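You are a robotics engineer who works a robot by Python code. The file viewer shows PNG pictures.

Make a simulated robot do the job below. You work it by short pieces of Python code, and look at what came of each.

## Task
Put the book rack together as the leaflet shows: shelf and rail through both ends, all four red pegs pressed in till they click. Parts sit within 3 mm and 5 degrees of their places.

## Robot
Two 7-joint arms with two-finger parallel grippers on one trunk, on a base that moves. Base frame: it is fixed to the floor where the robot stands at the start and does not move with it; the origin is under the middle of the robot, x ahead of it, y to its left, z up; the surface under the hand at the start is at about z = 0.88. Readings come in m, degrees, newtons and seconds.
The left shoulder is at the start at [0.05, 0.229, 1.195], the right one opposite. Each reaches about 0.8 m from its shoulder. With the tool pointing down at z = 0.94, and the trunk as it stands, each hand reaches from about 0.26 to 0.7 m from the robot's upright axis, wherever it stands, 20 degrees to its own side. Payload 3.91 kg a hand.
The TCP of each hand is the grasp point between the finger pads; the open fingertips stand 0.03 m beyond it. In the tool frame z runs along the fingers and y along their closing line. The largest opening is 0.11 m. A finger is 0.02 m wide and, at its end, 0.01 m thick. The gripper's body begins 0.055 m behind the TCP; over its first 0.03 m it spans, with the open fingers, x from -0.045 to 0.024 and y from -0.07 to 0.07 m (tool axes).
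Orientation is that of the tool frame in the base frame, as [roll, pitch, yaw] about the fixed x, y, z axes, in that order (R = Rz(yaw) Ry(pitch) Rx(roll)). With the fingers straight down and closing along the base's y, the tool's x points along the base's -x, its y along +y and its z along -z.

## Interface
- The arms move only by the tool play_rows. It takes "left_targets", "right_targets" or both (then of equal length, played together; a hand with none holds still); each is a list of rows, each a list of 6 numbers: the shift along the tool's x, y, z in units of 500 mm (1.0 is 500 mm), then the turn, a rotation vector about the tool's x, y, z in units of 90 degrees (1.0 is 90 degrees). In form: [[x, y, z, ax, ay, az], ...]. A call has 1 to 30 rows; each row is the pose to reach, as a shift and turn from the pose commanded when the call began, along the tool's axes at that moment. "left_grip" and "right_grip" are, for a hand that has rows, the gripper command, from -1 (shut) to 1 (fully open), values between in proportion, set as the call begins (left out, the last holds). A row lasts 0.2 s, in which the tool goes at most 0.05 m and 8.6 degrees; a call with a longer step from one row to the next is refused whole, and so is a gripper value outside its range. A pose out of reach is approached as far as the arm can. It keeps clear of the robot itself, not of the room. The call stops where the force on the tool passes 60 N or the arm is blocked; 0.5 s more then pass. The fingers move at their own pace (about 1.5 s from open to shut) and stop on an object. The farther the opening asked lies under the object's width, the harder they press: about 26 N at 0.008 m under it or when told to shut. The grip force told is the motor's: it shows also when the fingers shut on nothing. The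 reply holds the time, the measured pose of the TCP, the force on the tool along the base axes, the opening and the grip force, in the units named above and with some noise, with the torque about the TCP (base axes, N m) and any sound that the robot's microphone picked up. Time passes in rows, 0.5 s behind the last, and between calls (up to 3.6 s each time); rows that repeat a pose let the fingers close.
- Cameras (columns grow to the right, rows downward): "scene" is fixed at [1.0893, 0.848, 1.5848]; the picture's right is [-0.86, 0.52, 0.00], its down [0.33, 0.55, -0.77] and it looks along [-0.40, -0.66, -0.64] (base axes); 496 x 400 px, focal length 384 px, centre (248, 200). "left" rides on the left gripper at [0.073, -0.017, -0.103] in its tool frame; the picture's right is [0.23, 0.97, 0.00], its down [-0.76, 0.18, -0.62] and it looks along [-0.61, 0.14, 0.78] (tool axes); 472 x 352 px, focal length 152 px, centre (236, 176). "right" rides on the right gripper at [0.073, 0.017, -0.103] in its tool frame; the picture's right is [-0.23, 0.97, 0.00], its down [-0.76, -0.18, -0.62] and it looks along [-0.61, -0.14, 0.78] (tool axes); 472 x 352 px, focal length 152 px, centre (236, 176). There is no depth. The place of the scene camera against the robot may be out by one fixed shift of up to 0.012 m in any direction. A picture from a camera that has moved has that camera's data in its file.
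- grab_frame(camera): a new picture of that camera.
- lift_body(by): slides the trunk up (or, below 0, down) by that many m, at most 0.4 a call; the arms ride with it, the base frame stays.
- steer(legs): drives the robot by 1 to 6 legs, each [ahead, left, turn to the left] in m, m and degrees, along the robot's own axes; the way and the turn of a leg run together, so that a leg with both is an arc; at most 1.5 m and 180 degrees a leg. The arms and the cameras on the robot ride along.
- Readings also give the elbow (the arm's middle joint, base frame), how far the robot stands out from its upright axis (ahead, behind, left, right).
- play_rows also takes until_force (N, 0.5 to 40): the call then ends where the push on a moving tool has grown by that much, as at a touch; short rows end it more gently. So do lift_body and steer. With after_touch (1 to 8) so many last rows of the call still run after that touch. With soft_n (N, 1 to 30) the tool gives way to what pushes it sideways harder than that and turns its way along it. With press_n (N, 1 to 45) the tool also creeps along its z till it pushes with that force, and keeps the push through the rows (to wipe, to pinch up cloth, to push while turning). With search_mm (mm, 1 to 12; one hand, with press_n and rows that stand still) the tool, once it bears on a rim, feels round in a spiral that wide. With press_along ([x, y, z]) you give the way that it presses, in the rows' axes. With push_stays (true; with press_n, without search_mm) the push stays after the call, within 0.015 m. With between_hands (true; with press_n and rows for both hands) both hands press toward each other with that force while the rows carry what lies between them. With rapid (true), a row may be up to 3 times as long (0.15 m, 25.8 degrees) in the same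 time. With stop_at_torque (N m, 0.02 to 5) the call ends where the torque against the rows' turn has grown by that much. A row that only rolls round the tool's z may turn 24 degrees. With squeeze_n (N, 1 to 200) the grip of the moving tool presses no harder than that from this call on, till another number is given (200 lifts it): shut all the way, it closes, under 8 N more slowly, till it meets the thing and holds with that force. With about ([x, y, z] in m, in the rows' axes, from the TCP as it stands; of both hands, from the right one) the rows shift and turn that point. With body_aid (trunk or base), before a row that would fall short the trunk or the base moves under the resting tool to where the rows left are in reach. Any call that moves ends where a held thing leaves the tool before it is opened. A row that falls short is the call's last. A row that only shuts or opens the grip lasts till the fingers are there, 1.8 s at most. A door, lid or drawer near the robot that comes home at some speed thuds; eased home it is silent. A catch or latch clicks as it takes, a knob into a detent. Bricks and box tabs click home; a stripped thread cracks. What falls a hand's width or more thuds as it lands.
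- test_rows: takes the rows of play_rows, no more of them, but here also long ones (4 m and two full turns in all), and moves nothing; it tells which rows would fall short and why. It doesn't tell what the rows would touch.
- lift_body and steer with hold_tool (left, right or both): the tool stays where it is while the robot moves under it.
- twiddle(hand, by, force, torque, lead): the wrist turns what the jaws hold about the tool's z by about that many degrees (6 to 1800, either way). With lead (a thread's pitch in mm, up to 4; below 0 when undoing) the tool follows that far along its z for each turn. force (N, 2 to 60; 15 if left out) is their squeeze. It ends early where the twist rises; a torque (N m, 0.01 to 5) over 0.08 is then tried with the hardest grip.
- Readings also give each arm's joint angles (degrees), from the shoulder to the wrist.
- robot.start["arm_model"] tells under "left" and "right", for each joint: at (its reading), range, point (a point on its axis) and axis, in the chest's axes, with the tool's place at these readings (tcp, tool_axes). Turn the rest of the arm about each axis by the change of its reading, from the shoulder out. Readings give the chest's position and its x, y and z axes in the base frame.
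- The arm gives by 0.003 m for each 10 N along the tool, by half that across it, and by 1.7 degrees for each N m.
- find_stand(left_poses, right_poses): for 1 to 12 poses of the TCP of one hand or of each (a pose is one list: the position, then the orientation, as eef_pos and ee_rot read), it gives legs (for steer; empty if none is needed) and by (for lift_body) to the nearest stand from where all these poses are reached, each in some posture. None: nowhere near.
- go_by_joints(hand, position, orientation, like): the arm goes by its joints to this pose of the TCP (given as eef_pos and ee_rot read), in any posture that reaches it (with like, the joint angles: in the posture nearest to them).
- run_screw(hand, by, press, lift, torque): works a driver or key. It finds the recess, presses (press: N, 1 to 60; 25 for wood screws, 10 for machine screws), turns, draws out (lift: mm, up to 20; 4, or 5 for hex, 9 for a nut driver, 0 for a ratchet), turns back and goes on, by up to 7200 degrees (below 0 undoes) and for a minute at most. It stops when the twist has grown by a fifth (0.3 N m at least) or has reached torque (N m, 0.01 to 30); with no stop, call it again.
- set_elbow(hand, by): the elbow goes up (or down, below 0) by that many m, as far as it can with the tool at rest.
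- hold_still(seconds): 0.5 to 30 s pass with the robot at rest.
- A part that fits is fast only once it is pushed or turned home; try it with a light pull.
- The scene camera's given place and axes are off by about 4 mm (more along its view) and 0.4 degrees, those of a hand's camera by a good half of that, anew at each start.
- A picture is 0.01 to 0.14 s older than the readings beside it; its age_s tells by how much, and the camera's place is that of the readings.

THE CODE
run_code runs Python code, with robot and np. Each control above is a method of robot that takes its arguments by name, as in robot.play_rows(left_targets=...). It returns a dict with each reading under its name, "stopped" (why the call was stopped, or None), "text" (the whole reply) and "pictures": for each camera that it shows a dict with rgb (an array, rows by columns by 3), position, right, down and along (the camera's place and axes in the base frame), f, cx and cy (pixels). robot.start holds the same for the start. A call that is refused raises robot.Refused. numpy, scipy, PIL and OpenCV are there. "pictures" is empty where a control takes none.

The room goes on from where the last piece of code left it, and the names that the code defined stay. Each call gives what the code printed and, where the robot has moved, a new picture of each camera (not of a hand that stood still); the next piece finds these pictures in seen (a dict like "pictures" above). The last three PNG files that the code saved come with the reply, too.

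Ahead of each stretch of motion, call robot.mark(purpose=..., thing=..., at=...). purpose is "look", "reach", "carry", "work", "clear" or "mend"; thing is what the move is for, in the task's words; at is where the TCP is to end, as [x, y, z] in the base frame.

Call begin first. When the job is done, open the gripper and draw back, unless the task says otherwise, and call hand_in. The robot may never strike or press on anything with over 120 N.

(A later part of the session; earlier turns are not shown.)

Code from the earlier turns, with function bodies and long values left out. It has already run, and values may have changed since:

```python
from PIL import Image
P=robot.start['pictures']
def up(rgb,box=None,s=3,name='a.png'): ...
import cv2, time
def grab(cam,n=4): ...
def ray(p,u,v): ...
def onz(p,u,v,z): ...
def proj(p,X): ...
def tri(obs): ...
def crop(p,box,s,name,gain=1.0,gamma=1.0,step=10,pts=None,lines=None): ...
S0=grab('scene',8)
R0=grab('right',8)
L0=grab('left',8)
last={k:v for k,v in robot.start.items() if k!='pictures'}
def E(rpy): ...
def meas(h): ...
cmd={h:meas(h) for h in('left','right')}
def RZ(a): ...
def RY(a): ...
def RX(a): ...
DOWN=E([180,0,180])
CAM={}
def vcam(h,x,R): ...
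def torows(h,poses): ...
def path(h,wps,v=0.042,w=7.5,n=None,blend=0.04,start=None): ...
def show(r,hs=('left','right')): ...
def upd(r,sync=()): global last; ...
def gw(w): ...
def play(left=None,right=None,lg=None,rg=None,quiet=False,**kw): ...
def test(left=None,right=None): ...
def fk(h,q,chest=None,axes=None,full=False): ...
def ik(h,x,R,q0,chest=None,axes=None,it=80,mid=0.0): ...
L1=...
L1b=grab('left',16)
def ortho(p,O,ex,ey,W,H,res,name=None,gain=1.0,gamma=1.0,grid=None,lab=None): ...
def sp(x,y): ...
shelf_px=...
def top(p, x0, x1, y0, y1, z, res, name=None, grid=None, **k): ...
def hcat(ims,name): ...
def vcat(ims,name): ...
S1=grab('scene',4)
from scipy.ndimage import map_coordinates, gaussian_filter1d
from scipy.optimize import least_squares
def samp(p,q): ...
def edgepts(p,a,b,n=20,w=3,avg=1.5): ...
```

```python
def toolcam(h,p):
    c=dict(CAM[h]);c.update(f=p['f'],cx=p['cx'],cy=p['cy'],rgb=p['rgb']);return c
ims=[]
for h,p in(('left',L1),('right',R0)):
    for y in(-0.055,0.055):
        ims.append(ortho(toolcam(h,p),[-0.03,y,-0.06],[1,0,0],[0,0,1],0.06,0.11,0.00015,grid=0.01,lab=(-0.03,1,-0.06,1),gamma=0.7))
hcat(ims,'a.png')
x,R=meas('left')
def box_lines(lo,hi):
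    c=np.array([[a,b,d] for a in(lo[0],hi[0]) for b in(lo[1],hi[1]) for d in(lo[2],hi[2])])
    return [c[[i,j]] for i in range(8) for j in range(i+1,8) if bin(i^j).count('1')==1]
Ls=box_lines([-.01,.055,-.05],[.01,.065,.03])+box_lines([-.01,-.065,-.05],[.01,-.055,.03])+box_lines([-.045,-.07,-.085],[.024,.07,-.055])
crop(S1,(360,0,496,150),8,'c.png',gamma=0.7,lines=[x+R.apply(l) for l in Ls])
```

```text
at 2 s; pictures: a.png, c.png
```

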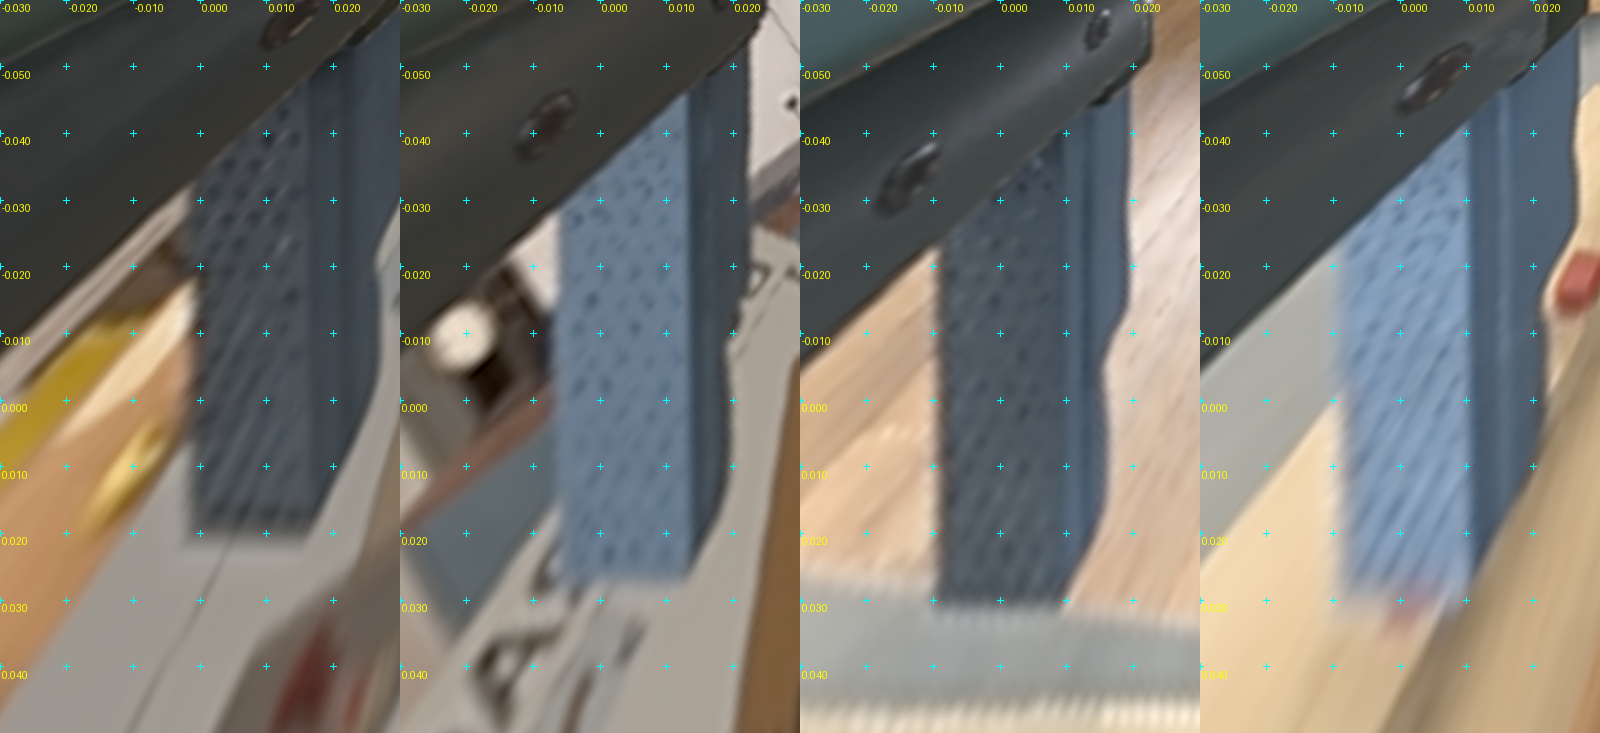

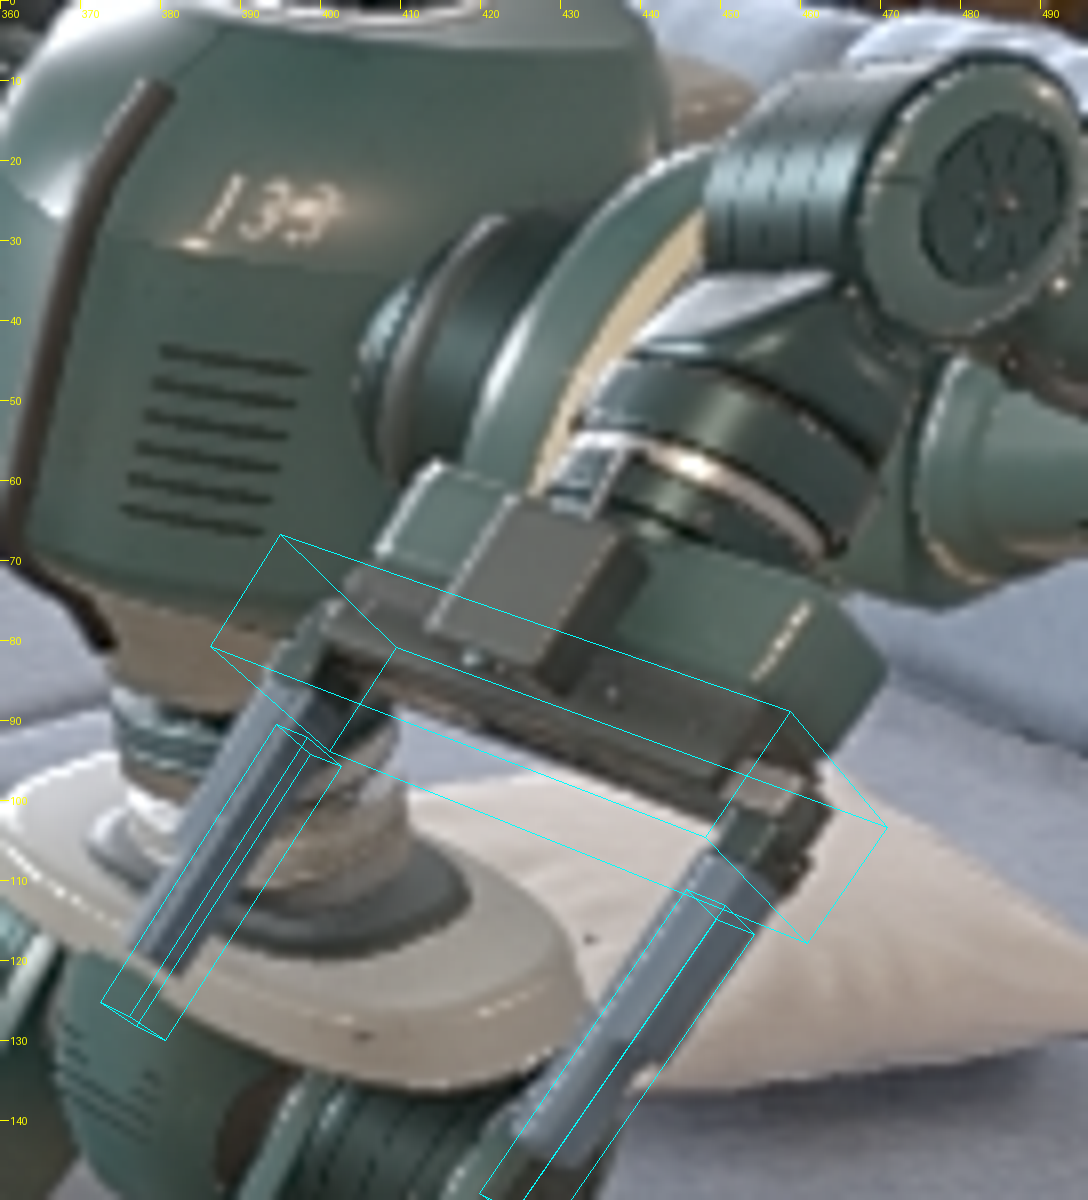

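```python
def rel(p,pose):
    x,R=pose;Ri=R.inv();return Ri.apply(p['position']-x),Ri.apply(p['along'])
print(rel(L1,cmd['left']),rel(L1,meas('left')),rel(L1b,meas('left')),rel(seen['left'],meas('left')) if 'left' in seen else '')
print(cmd['left'][0],meas('left')[0],fk('left',last['left_joint angles'])[0],last['chest position'],last['right_eef_pos'],last['right_ee_rot'],last['robot x, y, heading'])
print(grab('right',1)['position'],R0['position'],P['right']['position'])
def ori(camdir,tilt=0):
    """fingers down, camera toward compass angle camdir; tilt>0 leans the body toward the camera side"""
    return RZ(camdir-180)*RY(-tilt)*DOWN
pr=path('right',[([0.52,-0.075,1.18],ori(90)),([0.595,-0.147,1.12],ori(0))],w=8.3)
pl=path('left',[([0.48,0.25,1.14],ori(225,20)),([0.552,0.145,1.03],ori(270,30))])
print(len(pr),len(pl))
test(right=pr);test(left=pl)
for h,ps in(('right',pr),('left',pl)):
    q=last[h+'_joint angles']
    for x,R in ps:q,e=ik(h,x,R,q)
    print(h,q.round(),e,fk(h,q,full=True)[2][3])
def pl6(x,R): return [float(a) for a in np.r_[x,R.as_euler('xyz',degrees=True)]]
print(robot.find_stand(left_poses=[pl6([0.83,0.63,0.95],ori(85,30)),pl6([0.83,0.74,1.0],ori(85,30))],right_poses=[pl6([0.83,0.59,1.0],ori(-5)),pl6([0.83,0.65,1.0],ori(-5))])['text'])
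```

```text
(array([ 0.0735, -0.0195, -0.1029]), array([-0.6061,  0.1418,  0.7827])) (array([ 0.0742, -0.0195, -0.1036]), array([-0.6065,  0.1451,  0.7817])) (array([ 0.0742, -0.0195, -0.1036]), array([-0.6065,  0.1451,  0.7817])) (array([ 0.0742, -0.0195, -0.1036]), array([-0.6065,  0.1451,  0.7817]))
[0.4639 0.4311 1.2111] [0.4649 0.4307 1.2107] [0.4655 0.4302 1.21  ] [0.001, 0.0008, 1.1946] [0.4074, -0.0885, 1.2344] [180.0, 0.0, 179.9] [0.0016, 0.0033, -0.2]
[ 0.3341 -0.0709  1.3361] [ 0.3341 -0.0709  1.3361] [ 0.3341 -0.0709  1.3361]
24 15
every row is in reach
left hand would fall short: row 11, 12, 13, 14, 15 (row 11: joint 1, 2 at its end (1 is at the shoulder); short by 0.025 m and 7.0 degrees; another posture of the arm reaches the last pose; with body_aid the robot looks for a place from which the rows are in reach)
right [ 118.   13. -129.   54.  -49.   84.   29.] 3.7376552999582286e-05 [ 0.3262 -0.2803  1.329 ]
left [-65. 146.  63.  77. -84.  96. -32.] 0.17937232267138356 [0.2967 0.3884 1.2994]
legs: [[0.675, 1.05, 0.0], [0.0, 0.0, -30.0]]
by: 0.0
at 2 s; pictures: scene
```

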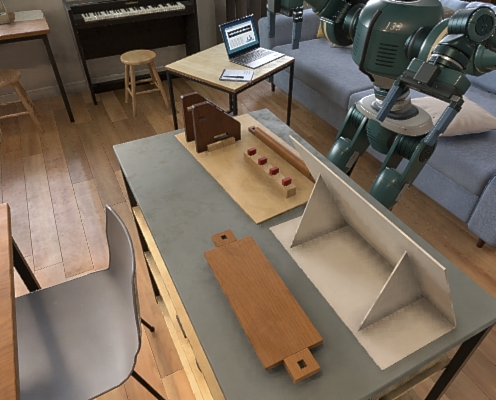

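```python
q0=np.array(last['left_joint angles'])
for tgt,seed in [(([0.45,0.19,1.12],ori(250,15)),[70,30,-50,90,-20,80,-50]),(([0.45,0.19,1.12],ori(250,15)),[100,30,-90,90,-20,80,-50]),(([0.552,0.145,1.05],ori(270,30)),[80,20,-70,90,-20,80,-50])]:
    q,e=ik('left',np.array(tgt[0]),tgt[1],seed,mid=3)
    print(q.round(),e)
    for s in np.linspace(0,1,7):
        x,Rm,pts,_=fk('left',q0+s*(q-q0),full=True);print('   ',x.round(3),Rm[:,2].round(2),pts[3].round(2))
```

```text
[ 113.   38. -100.  104.  -82.  101.  -47.] 3.412130082486557e-16
    [0.465 0.43  1.21 ] [ 0.59  0.04 -0.81] [0.08 0.52 1.29]
    [0.439 0.459 1.154] [ 0.51 -0.07 -0.86] [0.06 0.54 1.23]
    [0.441 0.421 1.101] [ 0.4  -0.24 -0.88] [0.09 0.54 1.17]
    [0.455 0.342 1.076] [ 0.26 -0.37 -0.89] [0.14 0.52 1.14]
    [0.46  0.258 1.078] [ 0.11 -0.34 -0.93] [0.21 0.49 1.16]
    [0.454 0.201 1.093] [ 0.04 -0.12 -0.99] [0.27 0.45 1.21]
    [0.45 0.19 1.12] [ 0.09  0.24 -0.97] [0.29 0.41 1.29]
[ 117.   38. -104.  104.  -80.   98.  -47.] 1.6345182834260293e-16
    [0.465 0.43  1.21 ] [ 0.59  0.04 -0.81] [0.08 0.52 1.29]
    [0.44  0.458 1.153] [ 0.51 -0.08 -0.86] [0.06 0.54 1.23]
    [0.443 0.417 1.101] [ 0.41 -0.26 -0.88] [0.09 0.54 1.17]
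    [0.457 0.334 1.077] [ 0.26 -0.39 -0.88] [0.15 0.52 1.15]
    [0.461 0.248 1.079] [ 0.11 -0.36 -0.93] [0.21 0.49 1.16]
    [0.454 0.194 1.093] [ 0.04 -0.13 -0.99] [0.27 0.45 1.22]
    [0.45 0.19 1.12] [ 0.09  0.24 -0.97] [0.28 0.4  1.31]
[ 105.   10. -112.   66.  -87.  102.  -39.] 1.1366238633316467e-16
    [0.465 0.43  1.21 ] [ 0.59  0.04 -0.81] [0.08 0.52 1.29]
    [0.447 0.488 1.114] [ 0.47 -0.11 -0.88] [0.07 0.54 1.2 ]
    [0.462 0.44  1.015] [ 0.3  -0.34 -0.89] [0.11 0.53 1.13]
    [0.491 0.328 0.961] [ 0.06 -0.46 -0.89] [0.19 0.49 1.09]
    [0.509 0.216 0.953] [-0.15 -0.33 -0.93] [0.28 0.43 1.11]
    [0.523 0.153 0.978] [-0.18  0.04 -0.98] [0.34 0.35 1.18]
    [0.552 0.145 1.05 ] [ 0.    0.5  -0.87] [0.35 0.27 1.27]
at 2 s; pictures: none, as the robot has not moved
```

```python
PICS={'S0':S0,'R0':R0,'L0':L0,'L1':L1,'S1':S1}
R0.update(h='right',cmd=cmd['right'],meas=meas('right'));L0.update(h='left',cmd=(np.array(robot.start['left_eef_pos']),DOWN),meas=(np.array(robot.start['left_eef_pos']),DOWN));L1.update(h='left',cmd=cmd['left'],meas=meas('left'))
S0['h']=S1['h']='scene'
def snap(name,n=4):
    h={'S':'scene','L':'left','R':'right'}[name[0]]
    p=grab(h,n);p['h']=h;p['last']=dict(last)
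    if h!='scene': p.update(cmd=cmd[h],meas=meas(h))
    p['cmds']=dict(cmd);p['meass']={k:meas(k) for k in cmd}
    PICS[name]=p;globals()[name]=p;return p
robot.mark(purpose='reach',thing='red peg',at=[0.552,0.16,0.95])
x,R=np.array([0.445,0.18,1.12]),ori(250,15)
r=robot.go_by_joints(hand='left',position=x.tolist(),orientation=R.as_euler('xyz',degrees=True).tolist(),like=[105,38,-95,104,-80,98,-47]);upd(r);cmd['left']=(x,R);show(r)
snap('L2')
if r['stopped'] is None:
    robot.mark(purpose='reach',thing='first end',at=[0.595,-0.147,1.01])
    play(right=path('right',[([0.53,-0.085,1.17],ori(90))],w=8.3))
    snap('R2')
crop(L2,(0,0,472,220),3,'a.png',gamma=0.7,step=20);crop(R2,(0,0,472,220),3,'b.png',gamma=0.7,step=20)
```

```text
t 6.7 stopped None
  left [0.445, 0.1811, 1.12] [-179.9, 15.2, -109.9] F [-0.5, 0.6, -0.5] M [-0.04, -0.03, -0.03] w 0.1103 g 0.0 q [114.2, 37.0, -100.1, 104.6, -80.9, 100.6, -45.0] el [0.2887, 0.3985, 1.2964]
  right [0.4074, -0.0885, 1.2343] [180.0, 0.0, 179.9] F [-0.7, 0.4, -0.2] M [0.02, 0.01, -0.02] w 0.1101 g 0.0 q [126.2, 27.4, -94.7, 93.5, -57.0, 99.9, -112.2] el [0.2802, -0.3518, 1.3584]
t 9.5 stopped None
  right [0.5307, -0.0854, 1.1697] [-179.9, 0.0, 89.9] F [0.2, -0.3, -0.4] M [0.0, 0.01, 0.0] w 0.1101 g 0.0 q [121.2, 15.5, -111.5, 68.1, -57.8, 90.9, -42.8] el [0.3143, -0.2957, 1.3458]
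   right joints allow a turn about the tool's z of : [230.0, -130.0]
at 10 s; pictures: scene, right, left, a.png, b.png
```

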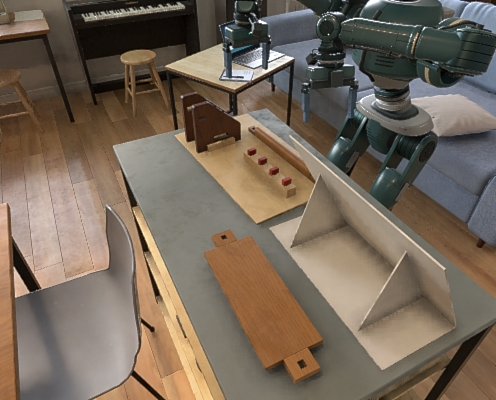

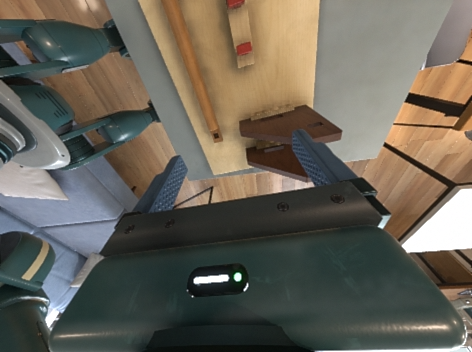

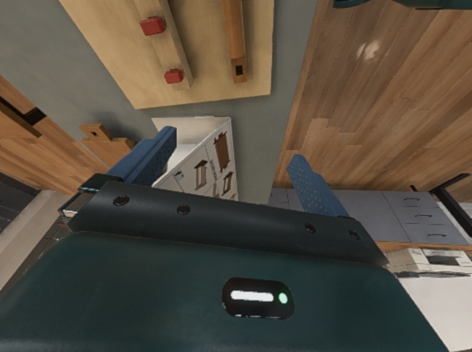

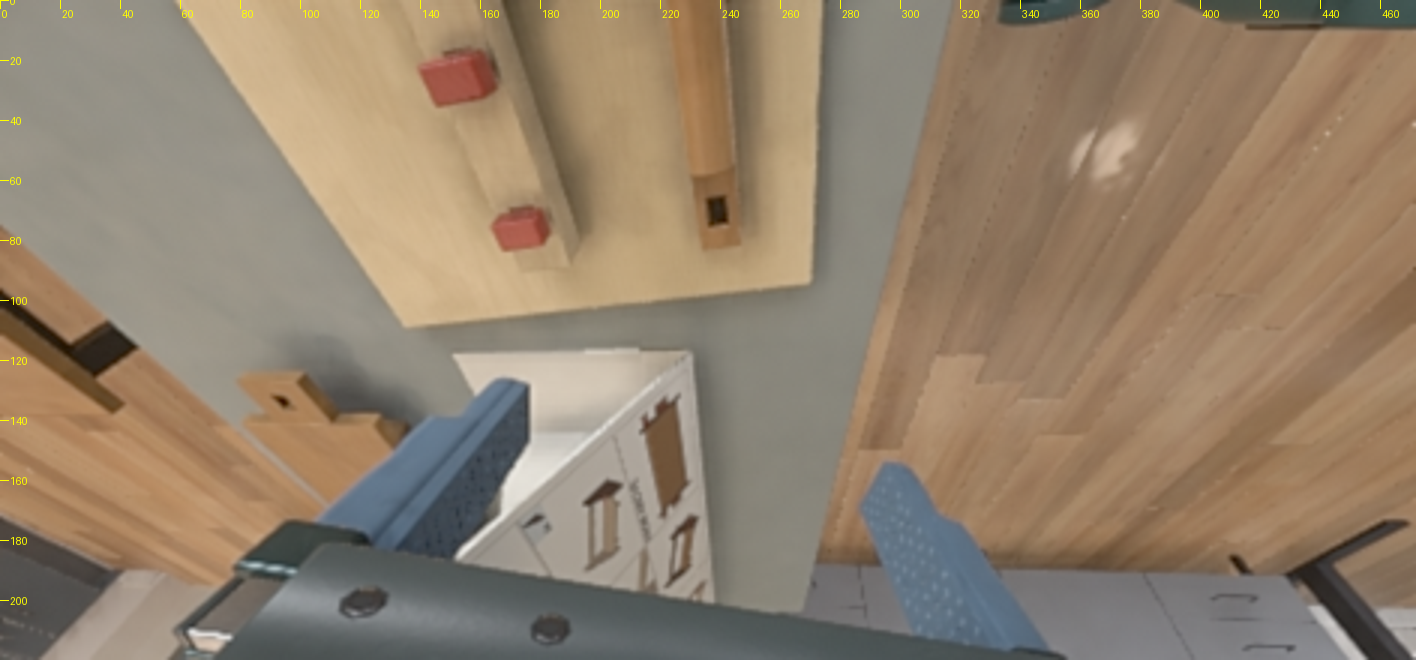

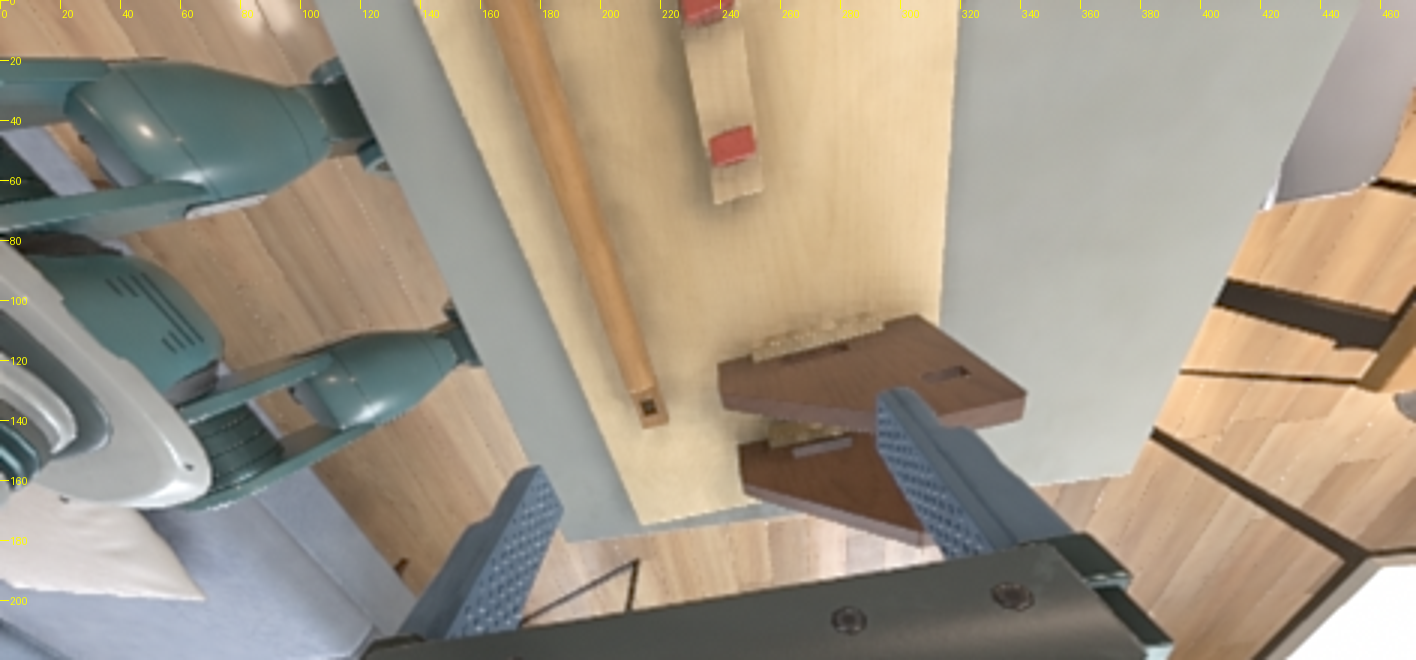

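```python
snap('S2',6)
crop(L2,(70,5,320,185),7,'a.png',gamma=0.7);crop(R2,(160,30,390,190),7,'b.png',gamma=0.8)
crop(S2,(205,30,375,135),10,'c.png',gamma=0.7)
```

```text
at 10 s; pictures: a.png, b.png, c.png
```

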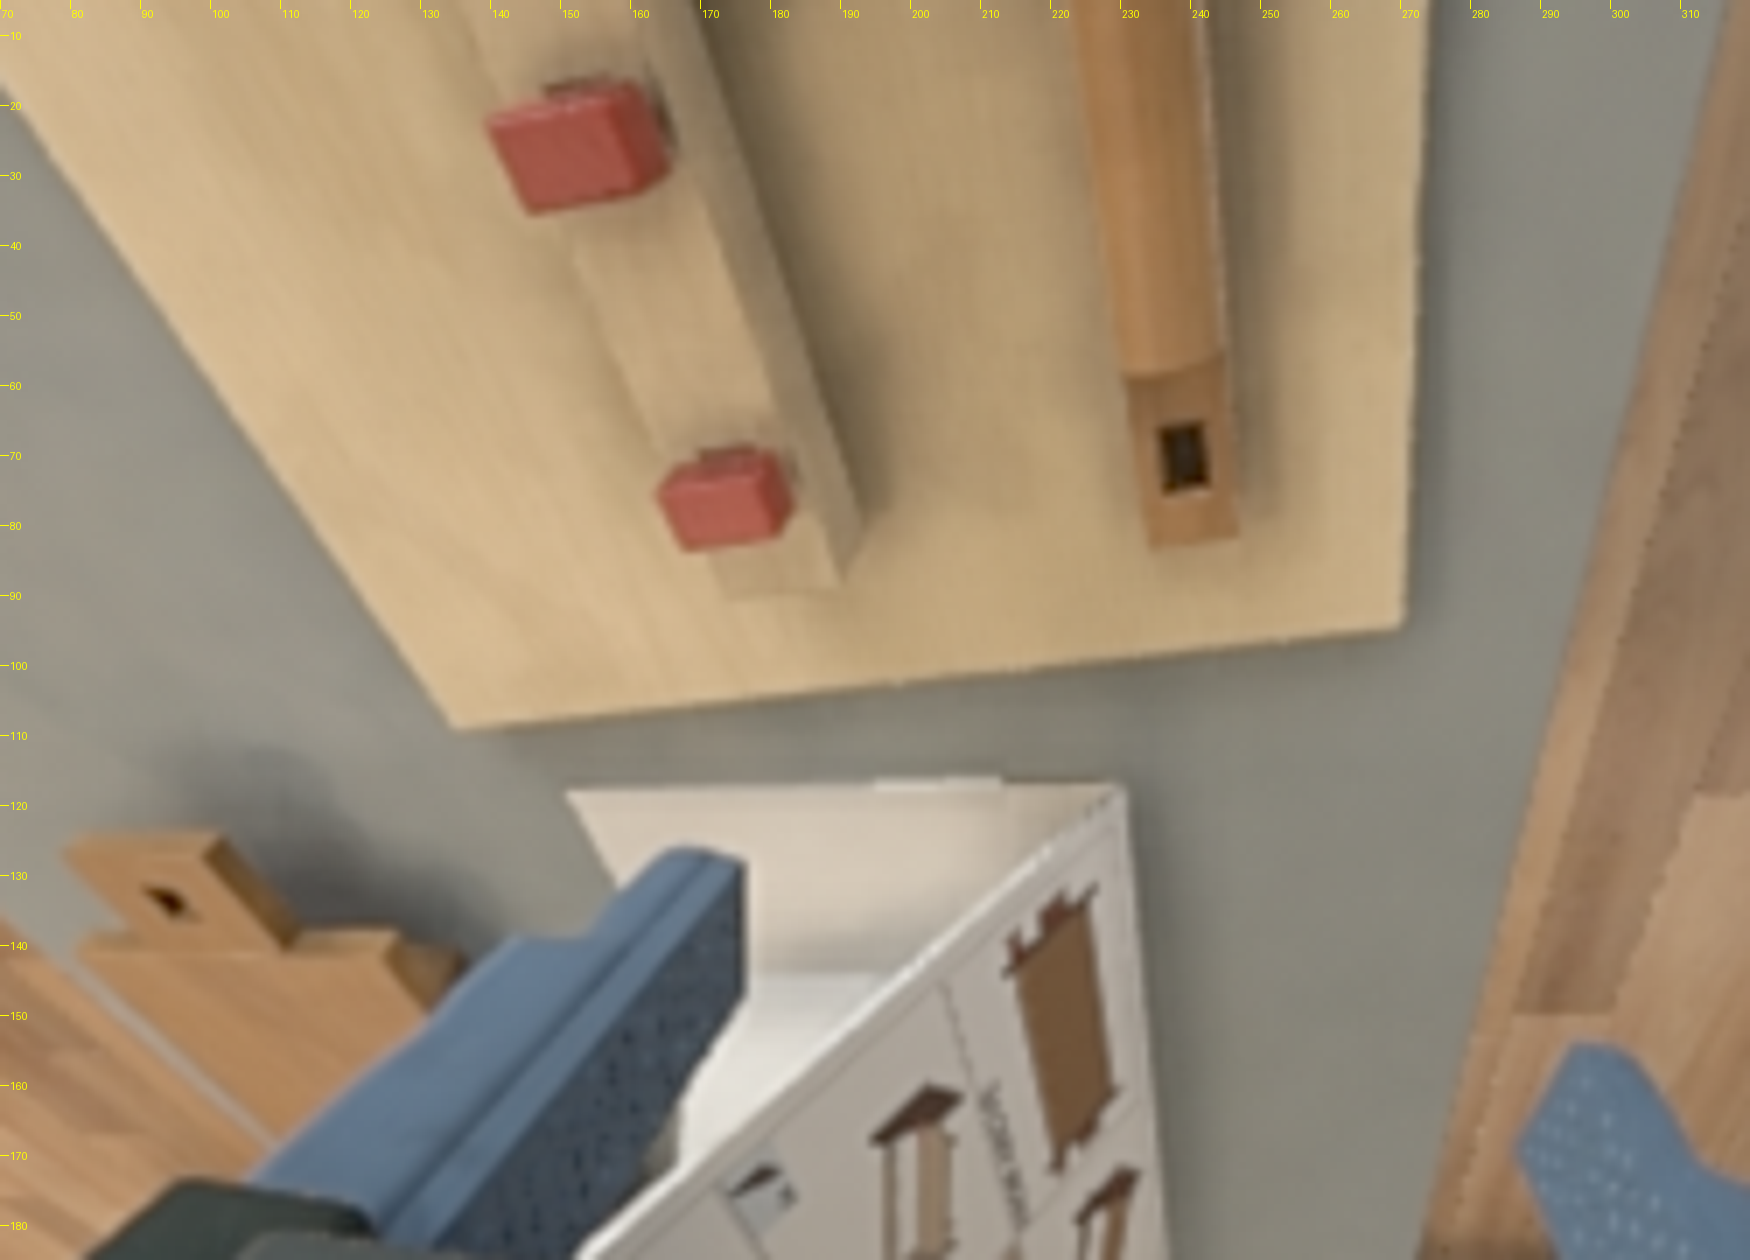

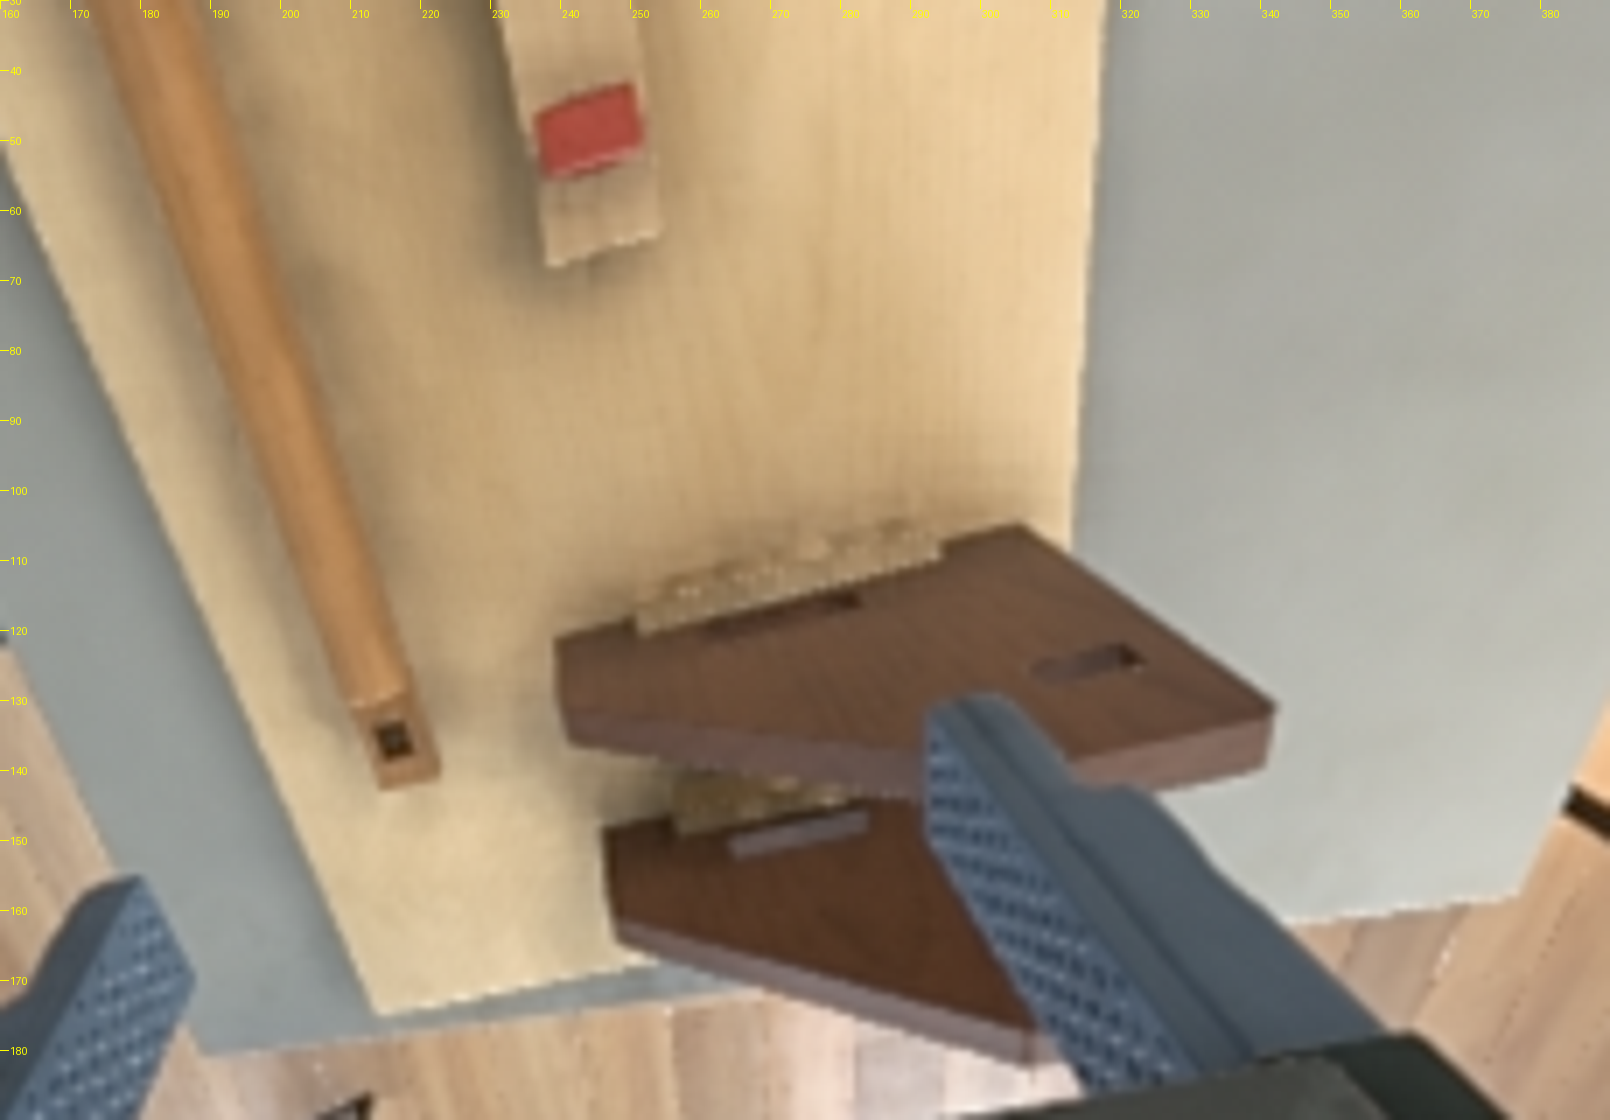

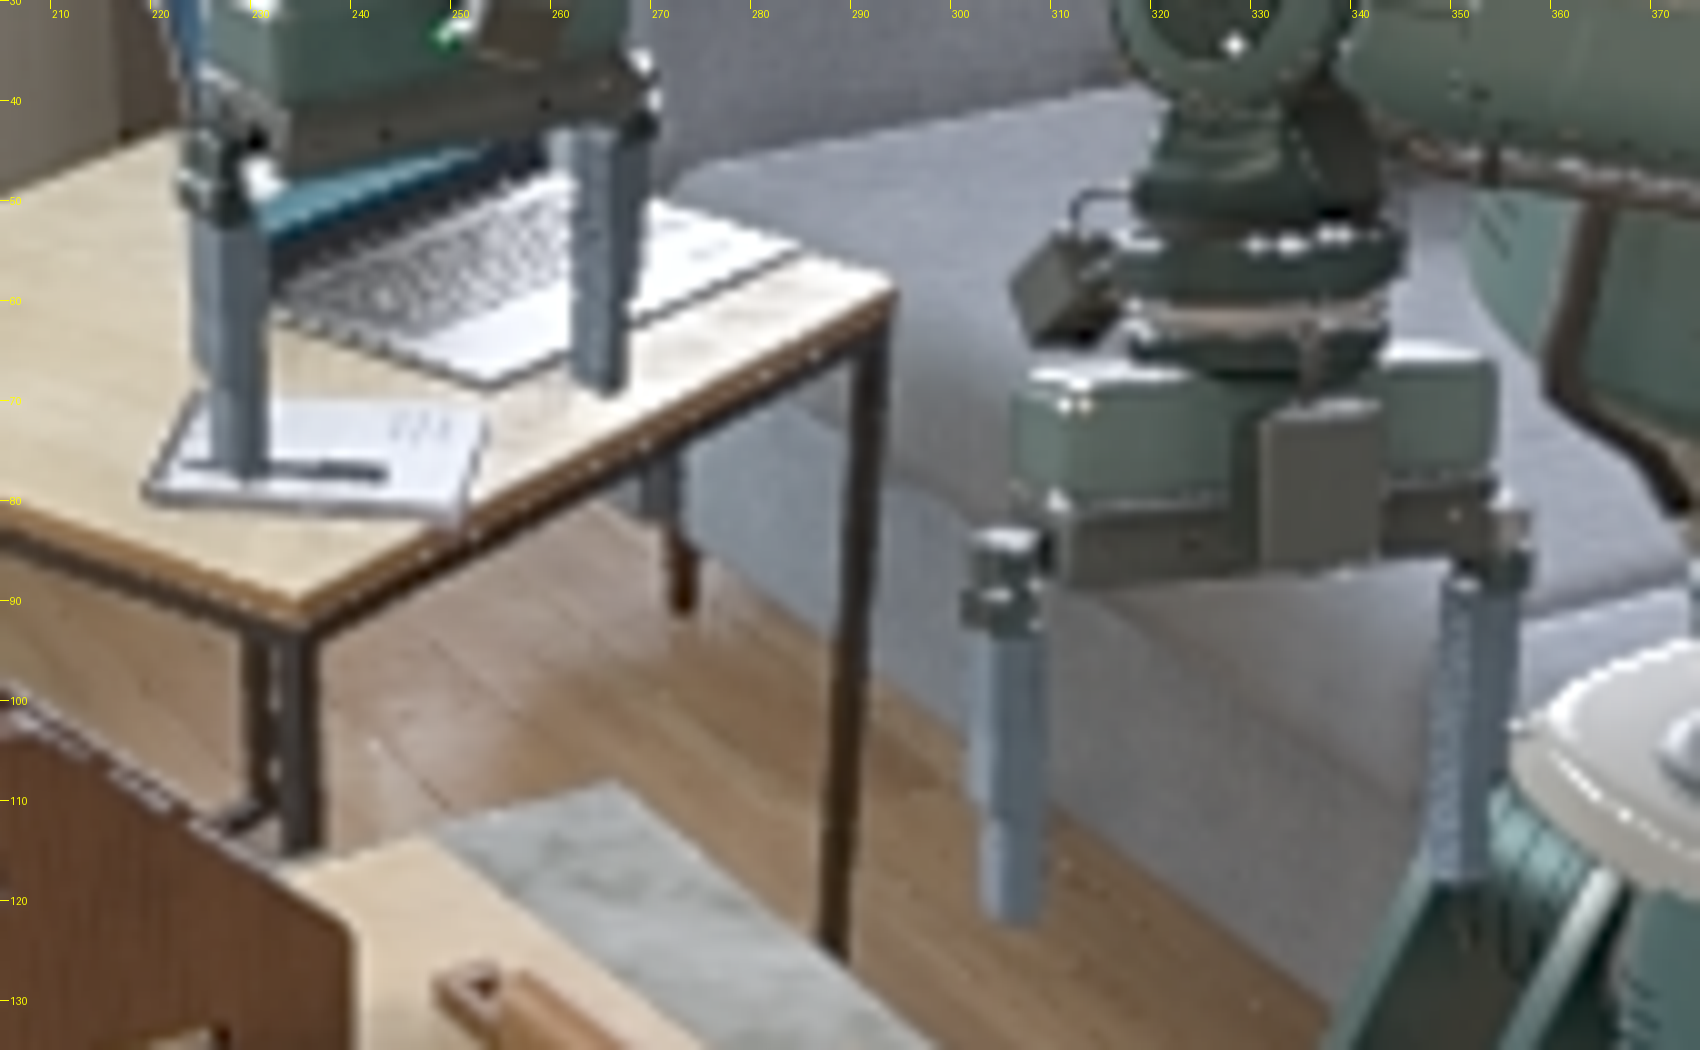

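```python
def orthon(r,d,a):
    U,_,V=np.linalg.svd(np.array([r,d,a]).T);return U@V
NOM={'left':(np.array([.073,-.017,-.103]),orthon(*[CAM['left'][k] for k in('right','down','along')])),
     'right':(np.array([.073,.017,-.103]),orthon(*[CAM['right'][k] for k in('right','down','along')])),
     'scene':(S0['position'],orthon(S0['right'],S0['down'],S0['along']))}
V={};PRI={}
def par(n,v,s=None):
    V[n]=np.array(v,float).reshape(-1)
    if s is not None: PRI[n]=(V[n].copy(),np.ones(len(V[n]))*np.array(s))
    elif n in PRI: del PRI[n]
par('cleft',np.zeros(7),[.002,.002,.004,.005,.005,.005,.004]);par('cright',np.zeros(7),[.002,.002,.004,.005,.005,.005,.004]);par('cscene',np.zeros(7),[.008,.008,.012,.007,.007,.007,.004])
def rv(v): return cv2.Rodrigues(np.array(v,float))[0]
def handpose(n,V):
    p=PICS[n]
    if 'pm' not in p: p['pm']=(p['meas'][0],p['meas'][1].as_matrix())
    x,R=p['pm']; d=V.get('d'+n,np.zeros(6)); return x+d[:3],rv(d[3:])@R
def cam(n,V_=None,tool=False):
    V_=V if V_ is None else V_
    p=PICS[n];h=p['h'];c=V_['c'+h];o,M=NOM[h];o=o+M@c[:3];M=M@rv(c[3:6])
    if h!='scene' and not tool:
        x,R=handpose(n,V_);o=x+R@o;M=R@M
    return dict(position=o,right=M[:,0],down=M[:,1],along=M[:,2],f=p['f']*(1+c[6]),cx=p['cx'],cy=p['cy'],rgb=p['rgb'])
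OBS={}  # key -> (picture, kind, fn(V)->3d, data, sigma, tool)
def opt(n,name,u,v,s=0.6):
    OBS[(n,name)]=(n,'p',(lambda V,name=name:V['P'+name]),np.array([u,v]),s,False)
def omod(n,name,fn,u,v,s=0.6,tool=False): OBS[(n,name)]=(n,'p',fn,np.array([u,v]),s,tool)
def resid(V_,keys):
    cs={};out=[]
    for k in keys:
        n,kind,fn,d,s,tool=OBS[k]
        if kind=='f': out.append(np.atleast_1d(fn(V_))/s);continue
        if (n,tool) not in cs: cs[n,tool]=cam(n,V_,tool)
        q=proj(cs[n,tool],fn(V_))
        if kind=='p': out.append((q-d)/s)
        else:
            t=q[1]-q[0];t=t/np.linalg.norm(t);out.append(((d-q[0])@[-t[1],t[0]])/s)
    return out
def solve(free,keys=None,verbose=True,thr=2.0):
    keys=list(OBS) if keys is None else keys
    sz=[len(V[n]) for n in free];ix=np.r_[0,np.cumsum(sz)]
    def mk(z):
        W=dict(V)
        for i,n in enumerate(free):W[n]=z[ix[i]:ix[i+1]]
        return W
    def f(z):
        W=mk(z);return np.concatenate(resid(W,keys)+[(W[n]-PRI[n][0])/PRI[n][1] for n in free if n in PRI])
    r=least_squares(f,np.concatenate([V[n] for n in free]),loss='soft_l1',f_scale=1.5,x_scale=0.002,max_nfev=40)
    V.update(mk(r.x));sd=np.sqrt(np.abs(np.diag(np.linalg.pinv(r.jac.T@r.jac))))
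    SD={n:sd[ix[i]:ix[i+1]] for i,n in enumerate(free)}
    if verbose:
        print('rms',np.sqrt(np.mean(r.fun**2)).round(2),len(r.fun))
        for k,e in zip(keys,resid(V,keys)):
            if np.abs(e).mean()>thr*0.75 or (OBS[k][1]=='p' and np.abs(e).max()>thr):print('  big',k,(e*OBS[k][4]).round(1))
    return SD
l2=lambda x,y:(70+x/7,5+y/7); r2=lambda x,y:(160+x/7,30+y/7); s2=lambda x,y:(205+x/10,30+y/10); s1=lambda x,y:(360+x/8,y/8)
PT={'trayNL':dict(R0=(371.3,52.2),L0=(218.3,118),L2=l2(1404,626)),
'trayFL':dict(R0=(346.5,159),L0=(208,190.3),S0=(257.2,223.8),L2=l2(455,731)),
'trayNR':dict(R0=(164.5,111),S0=(247.5,113.6),L0=(4,72),R2=r2(378,1016)),
'tabNR':dict(R0=(143.3,71),S0=(266.5,108),R2=r2(203,1057)),
'tabFR':dict(S0=(112.7,145.4),R2=r2(1520,895)),
'railL':dict(R0=(345.8,85.8),L0=(198,134),L2=l2(1184,457)),
'railR':dict(R0=(215.2,119.5),L0=(69,107.5),S0=(253.3,128.5),R2=r2(394,741)),
'peg1':dict(R0=(340,131),L0=(191,167),S0=(286.7,179.5),L2=l2(720,517)),
'peg2':dict(R0=(317.3,135.5),L0=(171.5,163),S0=(274.3,169),L2=l2(565,157)),
'peg4':dict(R0=(274.4,145),S0=(251.8,149.7),R2=r2(589,130)),
'leafBR':dict(R0=(378,89),L0=(227.5,147.5),L2=l2(1126,785)),
'leafTR':dict(R0=(446,202),S0=(289.5,135.5)),
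'standFR':dict(R0=(355.3,152),L0=(215.5,187.5),S0=(269,228),L2=l2(565,792)),
'shRN':dict(S0=shelf_px['RN'],L2=l2(380,955),R0=(364,172.5)),
'shtRN':dict(S0=shelf_px['tRN'],L2=l2(200,855)),'shtRF':dict(S0=shelf_px['tRF'],L2=l2(58,854)),'shhR':dict(S0=shelf_px['hR'],L2=l2(170,902)),
'eAbotF':dict(S0=(198.5,153.2),R2=r2(1018,523)),'eAbotN':dict(S0=(240.8,139.5),R2=r2(555,640),R0=(228.5,137.5),L0=(89.5,131)),
'eAtopF':dict(S0=(194,107.3),R2=r2(1279,707)),'eAsh':dict(S0=(240.6,123.3),R2=r2(561,705),L0=(72,140)),
'eBbotN':dict(R2=r2(601,828),L0=(60.5,125.5),R0=(205,143.3)),'eBsh':dict(R2=r2(610,912),L0=(38,133.5)),
'eBtopN':dict(R2=r2(1030,1030),L0=(24,188.5),S0=(197,93.7)),'eBtopF':dict(L0=(37.5,201),S0=(183,97.7))}
for nm,o in PT.items():
    par('P'+nm,tri([(PICS[n],*q) for n,q in o.items()])[0])
    for n,q in o.items(): opt(n,nm,*q)
for n,(x,y),q in [('L2',(.01,-.055),(176.4,128.1)),('L2',(-.01,-.055),(176.9,146.7)),('L2',(.01,.055),(294.7,153.9)),('L2',(-.01,.055),(286.1,169)),('R2',(.01,.055),(292.1,131.1)),('R2',(-.01,.055),(292.1,149.7)),('R2',(.01,-.055),(180.3,155)),('R2',(-.01,-.055),(188.3,169.3))]:
    omod(n,f'pad{x}{y}',lambda V,x=x,y=y:np.array([np.sign(x)*V['pad'][0],np.sign(y)*V['pad'][1],V['pad'][2]]),*q,s=0.5,tool=True)
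par('pad',[.01,.0551,.03],[.001,.0005,.001])
for n,pose,y,q in [('S2',meas('right'),.058,s2(240,470)),('S2',meas('right'),-.058,s2(601,385)),('S2',meas('left'),-.058,s2(1010,917)),('S2',meas('left'),.058,s2(1455,878)),('S1',L1['meas'],-.058,s1(158,958)),('S1',L1['meas'],.058,s1(542,1148))]:
    omod(n,f'tip{q}',lambda V,pose=pose,y=y:pose[0]+pose[1].apply([0,y,V['pad'][2]]),*q,s=0.8)
HP=[.0006]*3+[.002]*3
for n in('L0','R0','L2','R2'):par('d'+n,np.zeros(6),HP)
t=time.time();SD=solve(list(V));print(time.time()-t)
for n in V:print(n,V[n],SD[n].round(4) if n[0]=='c' else '')
```

```text
rms 0.51 222
  big ('L2', 'shRN') [ 0.4 -1.2]
  big ('R0', 'shRN') [1.2 0.9]
  big ('S2', 'tip(306.0, 121.7)') [ 1.7 -0.1]
1.3349006175994873
cleft [-0.0001  0.      0.0057 -0.0037 -0.0022 -0.0037  0.0006] [0.0005 0.0008 0.0014 0.0033 0.0026 0.0025 0.0036]
cright [-0.0001 -0.0001 -0.0019 -0.0008  0.0023 -0.0022 -0.0003] [0.0006 0.0008 0.0014 0.0029 0.0028 0.0024 0.0035]
cscene [ 0.0018  0.0095  0.0079 -0.005  -0.0053  0.0007 -0.0005] [0.004  0.0035 0.0051 0.0033 0.0035 0.0031 0.0038]
PtrayNL [0.3992 0.2363 0.8876] 
PtrayFL [0.6987 0.2419 0.8867] 
PtrayNR [ 0.4098 -0.2926  0.8866] 
PtabNR [ 0.3128 -0.3037  0.878 ] 
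PtabFR [ 0.9097 -0.3452  0.8797] 
PrailL [0.4546 0.185  0.9015] 
PrailR [ 0.4606 -0.1605  0.9001] 
Ppeg1 [0.5599 0.1755 0.9318] 
Ppeg2 [0.5609 0.115  0.9314] 
Ppeg4 [ 0.5632 -0.0059  0.9314] 
PleafBR [0.4862 0.28   0.8845] 
PleafTR [0.6383 0.2719 1.1446] 
PstandFR [0.6785 0.2684 0.8828] 
PshRN [0.7516 0.2982 0.92  ] 
PshtRN [0.784  0.256  0.9223] 
PshtRF [0.8344 0.252  0.9218] 
PshhR [0.8107 0.2722 0.923 ] 
PeAbotF [ 0.6868 -0.1377  0.8881] 
PeAbotN [ 0.5266 -0.1395  0.8892] 
PeAtopF [ 0.686  -0.1363  1.0502] 
PeAsh [ 0.5269 -0.1399  0.9511] 
PeBbotN [ 0.5284 -0.218   0.8896] 
PeBsh [ 0.5277 -0.2205  0.951 ] 
PeBtopN [ 0.6381 -0.2191  1.0497] 
PeBtopF [ 0.6871 -0.2146  1.0487] 
pad [0.0094 0.0554 0.0294] 
dL0 [ 0.0003  0.0001  0.0003 -0.0008 -0.0017  0.0005] 
dR0 [ 0.0001  0.0001  0.0002  0.0011 -0.0009  0.0006] 
dL2 [-0.0001 -0.0003 -0.0004 -0.0007  0.0009 -0.0003] 
dR2 [-0.0004  0.0001 -0.0001  0.0007  0.001  -0.0004]
at 10 s; pictures: none, as the robot has not moved
```

```python
c=cam('L2')
print([onz(c,*l2(*q),0.9316) for q in[(487,125),(603,103),(645,190),(527,215)]])
print([onz(c,*l2(*q),0.901) for q in[(1156,425),(1203,420),(1211,487),(1163,493),(1150,550),(1240,540),(1128,385),(1222,370)]])
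c=cam('R2');print([onz(c,*r2(*q),1.05) for q in[(1279,707),(1266,765),(1060,760),(1150,793)]])
TY=1.1
pr=path('right',[([0.613,-0.1455,1.10],ori(TY))],w=8.3)
pl=path('left',[([0.56,0.163,1.0],ori(270+TY,32))],n=len(pr))
r=test(left=pl,right=pr)
if 'every row' in r['text']:
    robot.mark(purpose='reach',thing='first end and a red peg',at=[0.613,-0.1455,1.003])
    play(left=pl,right=pr,lg=0.05,rg=0.05)
    snap('L3');snap('R3');snap('S3')
    crop(L3,(130,0,340,200),7,'a.png',gamma=0.7);crop(R3,(130,20,340,210),7,'b.png',gamma=0.7)
```

```text
[array([0.5733, 0.1094, 0.9316]), array([0.5501, 0.1093, 0.9316]), array([0.5484, 0.1211, 0.9316]), array([0.5734, 0.1218, 0.9316])]
[array([0.4605, 0.1779, 0.901 ]), array([0.4494, 0.1781, 0.901 ]), array([0.4487, 0.1921, 0.901 ]), array([0.4607, 0.1922, 0.901 ]), array([0.4656, 0.2048, 0.901 ]), array([0.4425, 0.2047, 0.901 ]), array([0.466 , 0.1694, 0.901 ]), array([0.4442, 0.1689, 0.901 ])]
[array([ 0.6862, -0.1364,  1.05  ]), array([ 0.686 , -0.1504,  1.05  ]), array([ 0.6405, -0.1386,  1.05  ]), array([ 0.6614, -0.1517,  1.05  ])]
every row is in reach
t 12.5 stopped None
  left [0.5605, 0.1626, 0.9996] [180.0, 32.2, -88.8] F [-0.3, 0.5, 0.2] M [0.05, 0.03, 0.01] w 0.0502 g 0.0 q [98.2, 10.8, -112.5, 63.4, -93.3, 100.4, -39.1] el [0.3547, 0.271, 1.2283]
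  right [0.6134, -0.145, 1.0995] [-179.9, 0.0, 1.2] F [-0.1, 0.5, 0.4] M [0.0, 0.01, 0.0] w 0.0496 g 0.1 q [112.4, 10.3, -125.1, 45.9, -52.9, 85.4, 26.0] el [0.3395, -0.2691, 1.3022]
   left joints allow a turn about the tool's z of : [130.0, -210.0]
   right joints allow a turn about the tool's z of : [150.0, -200.0]
at 12 s; pictures: scene, right, left, a.png, b.png
```

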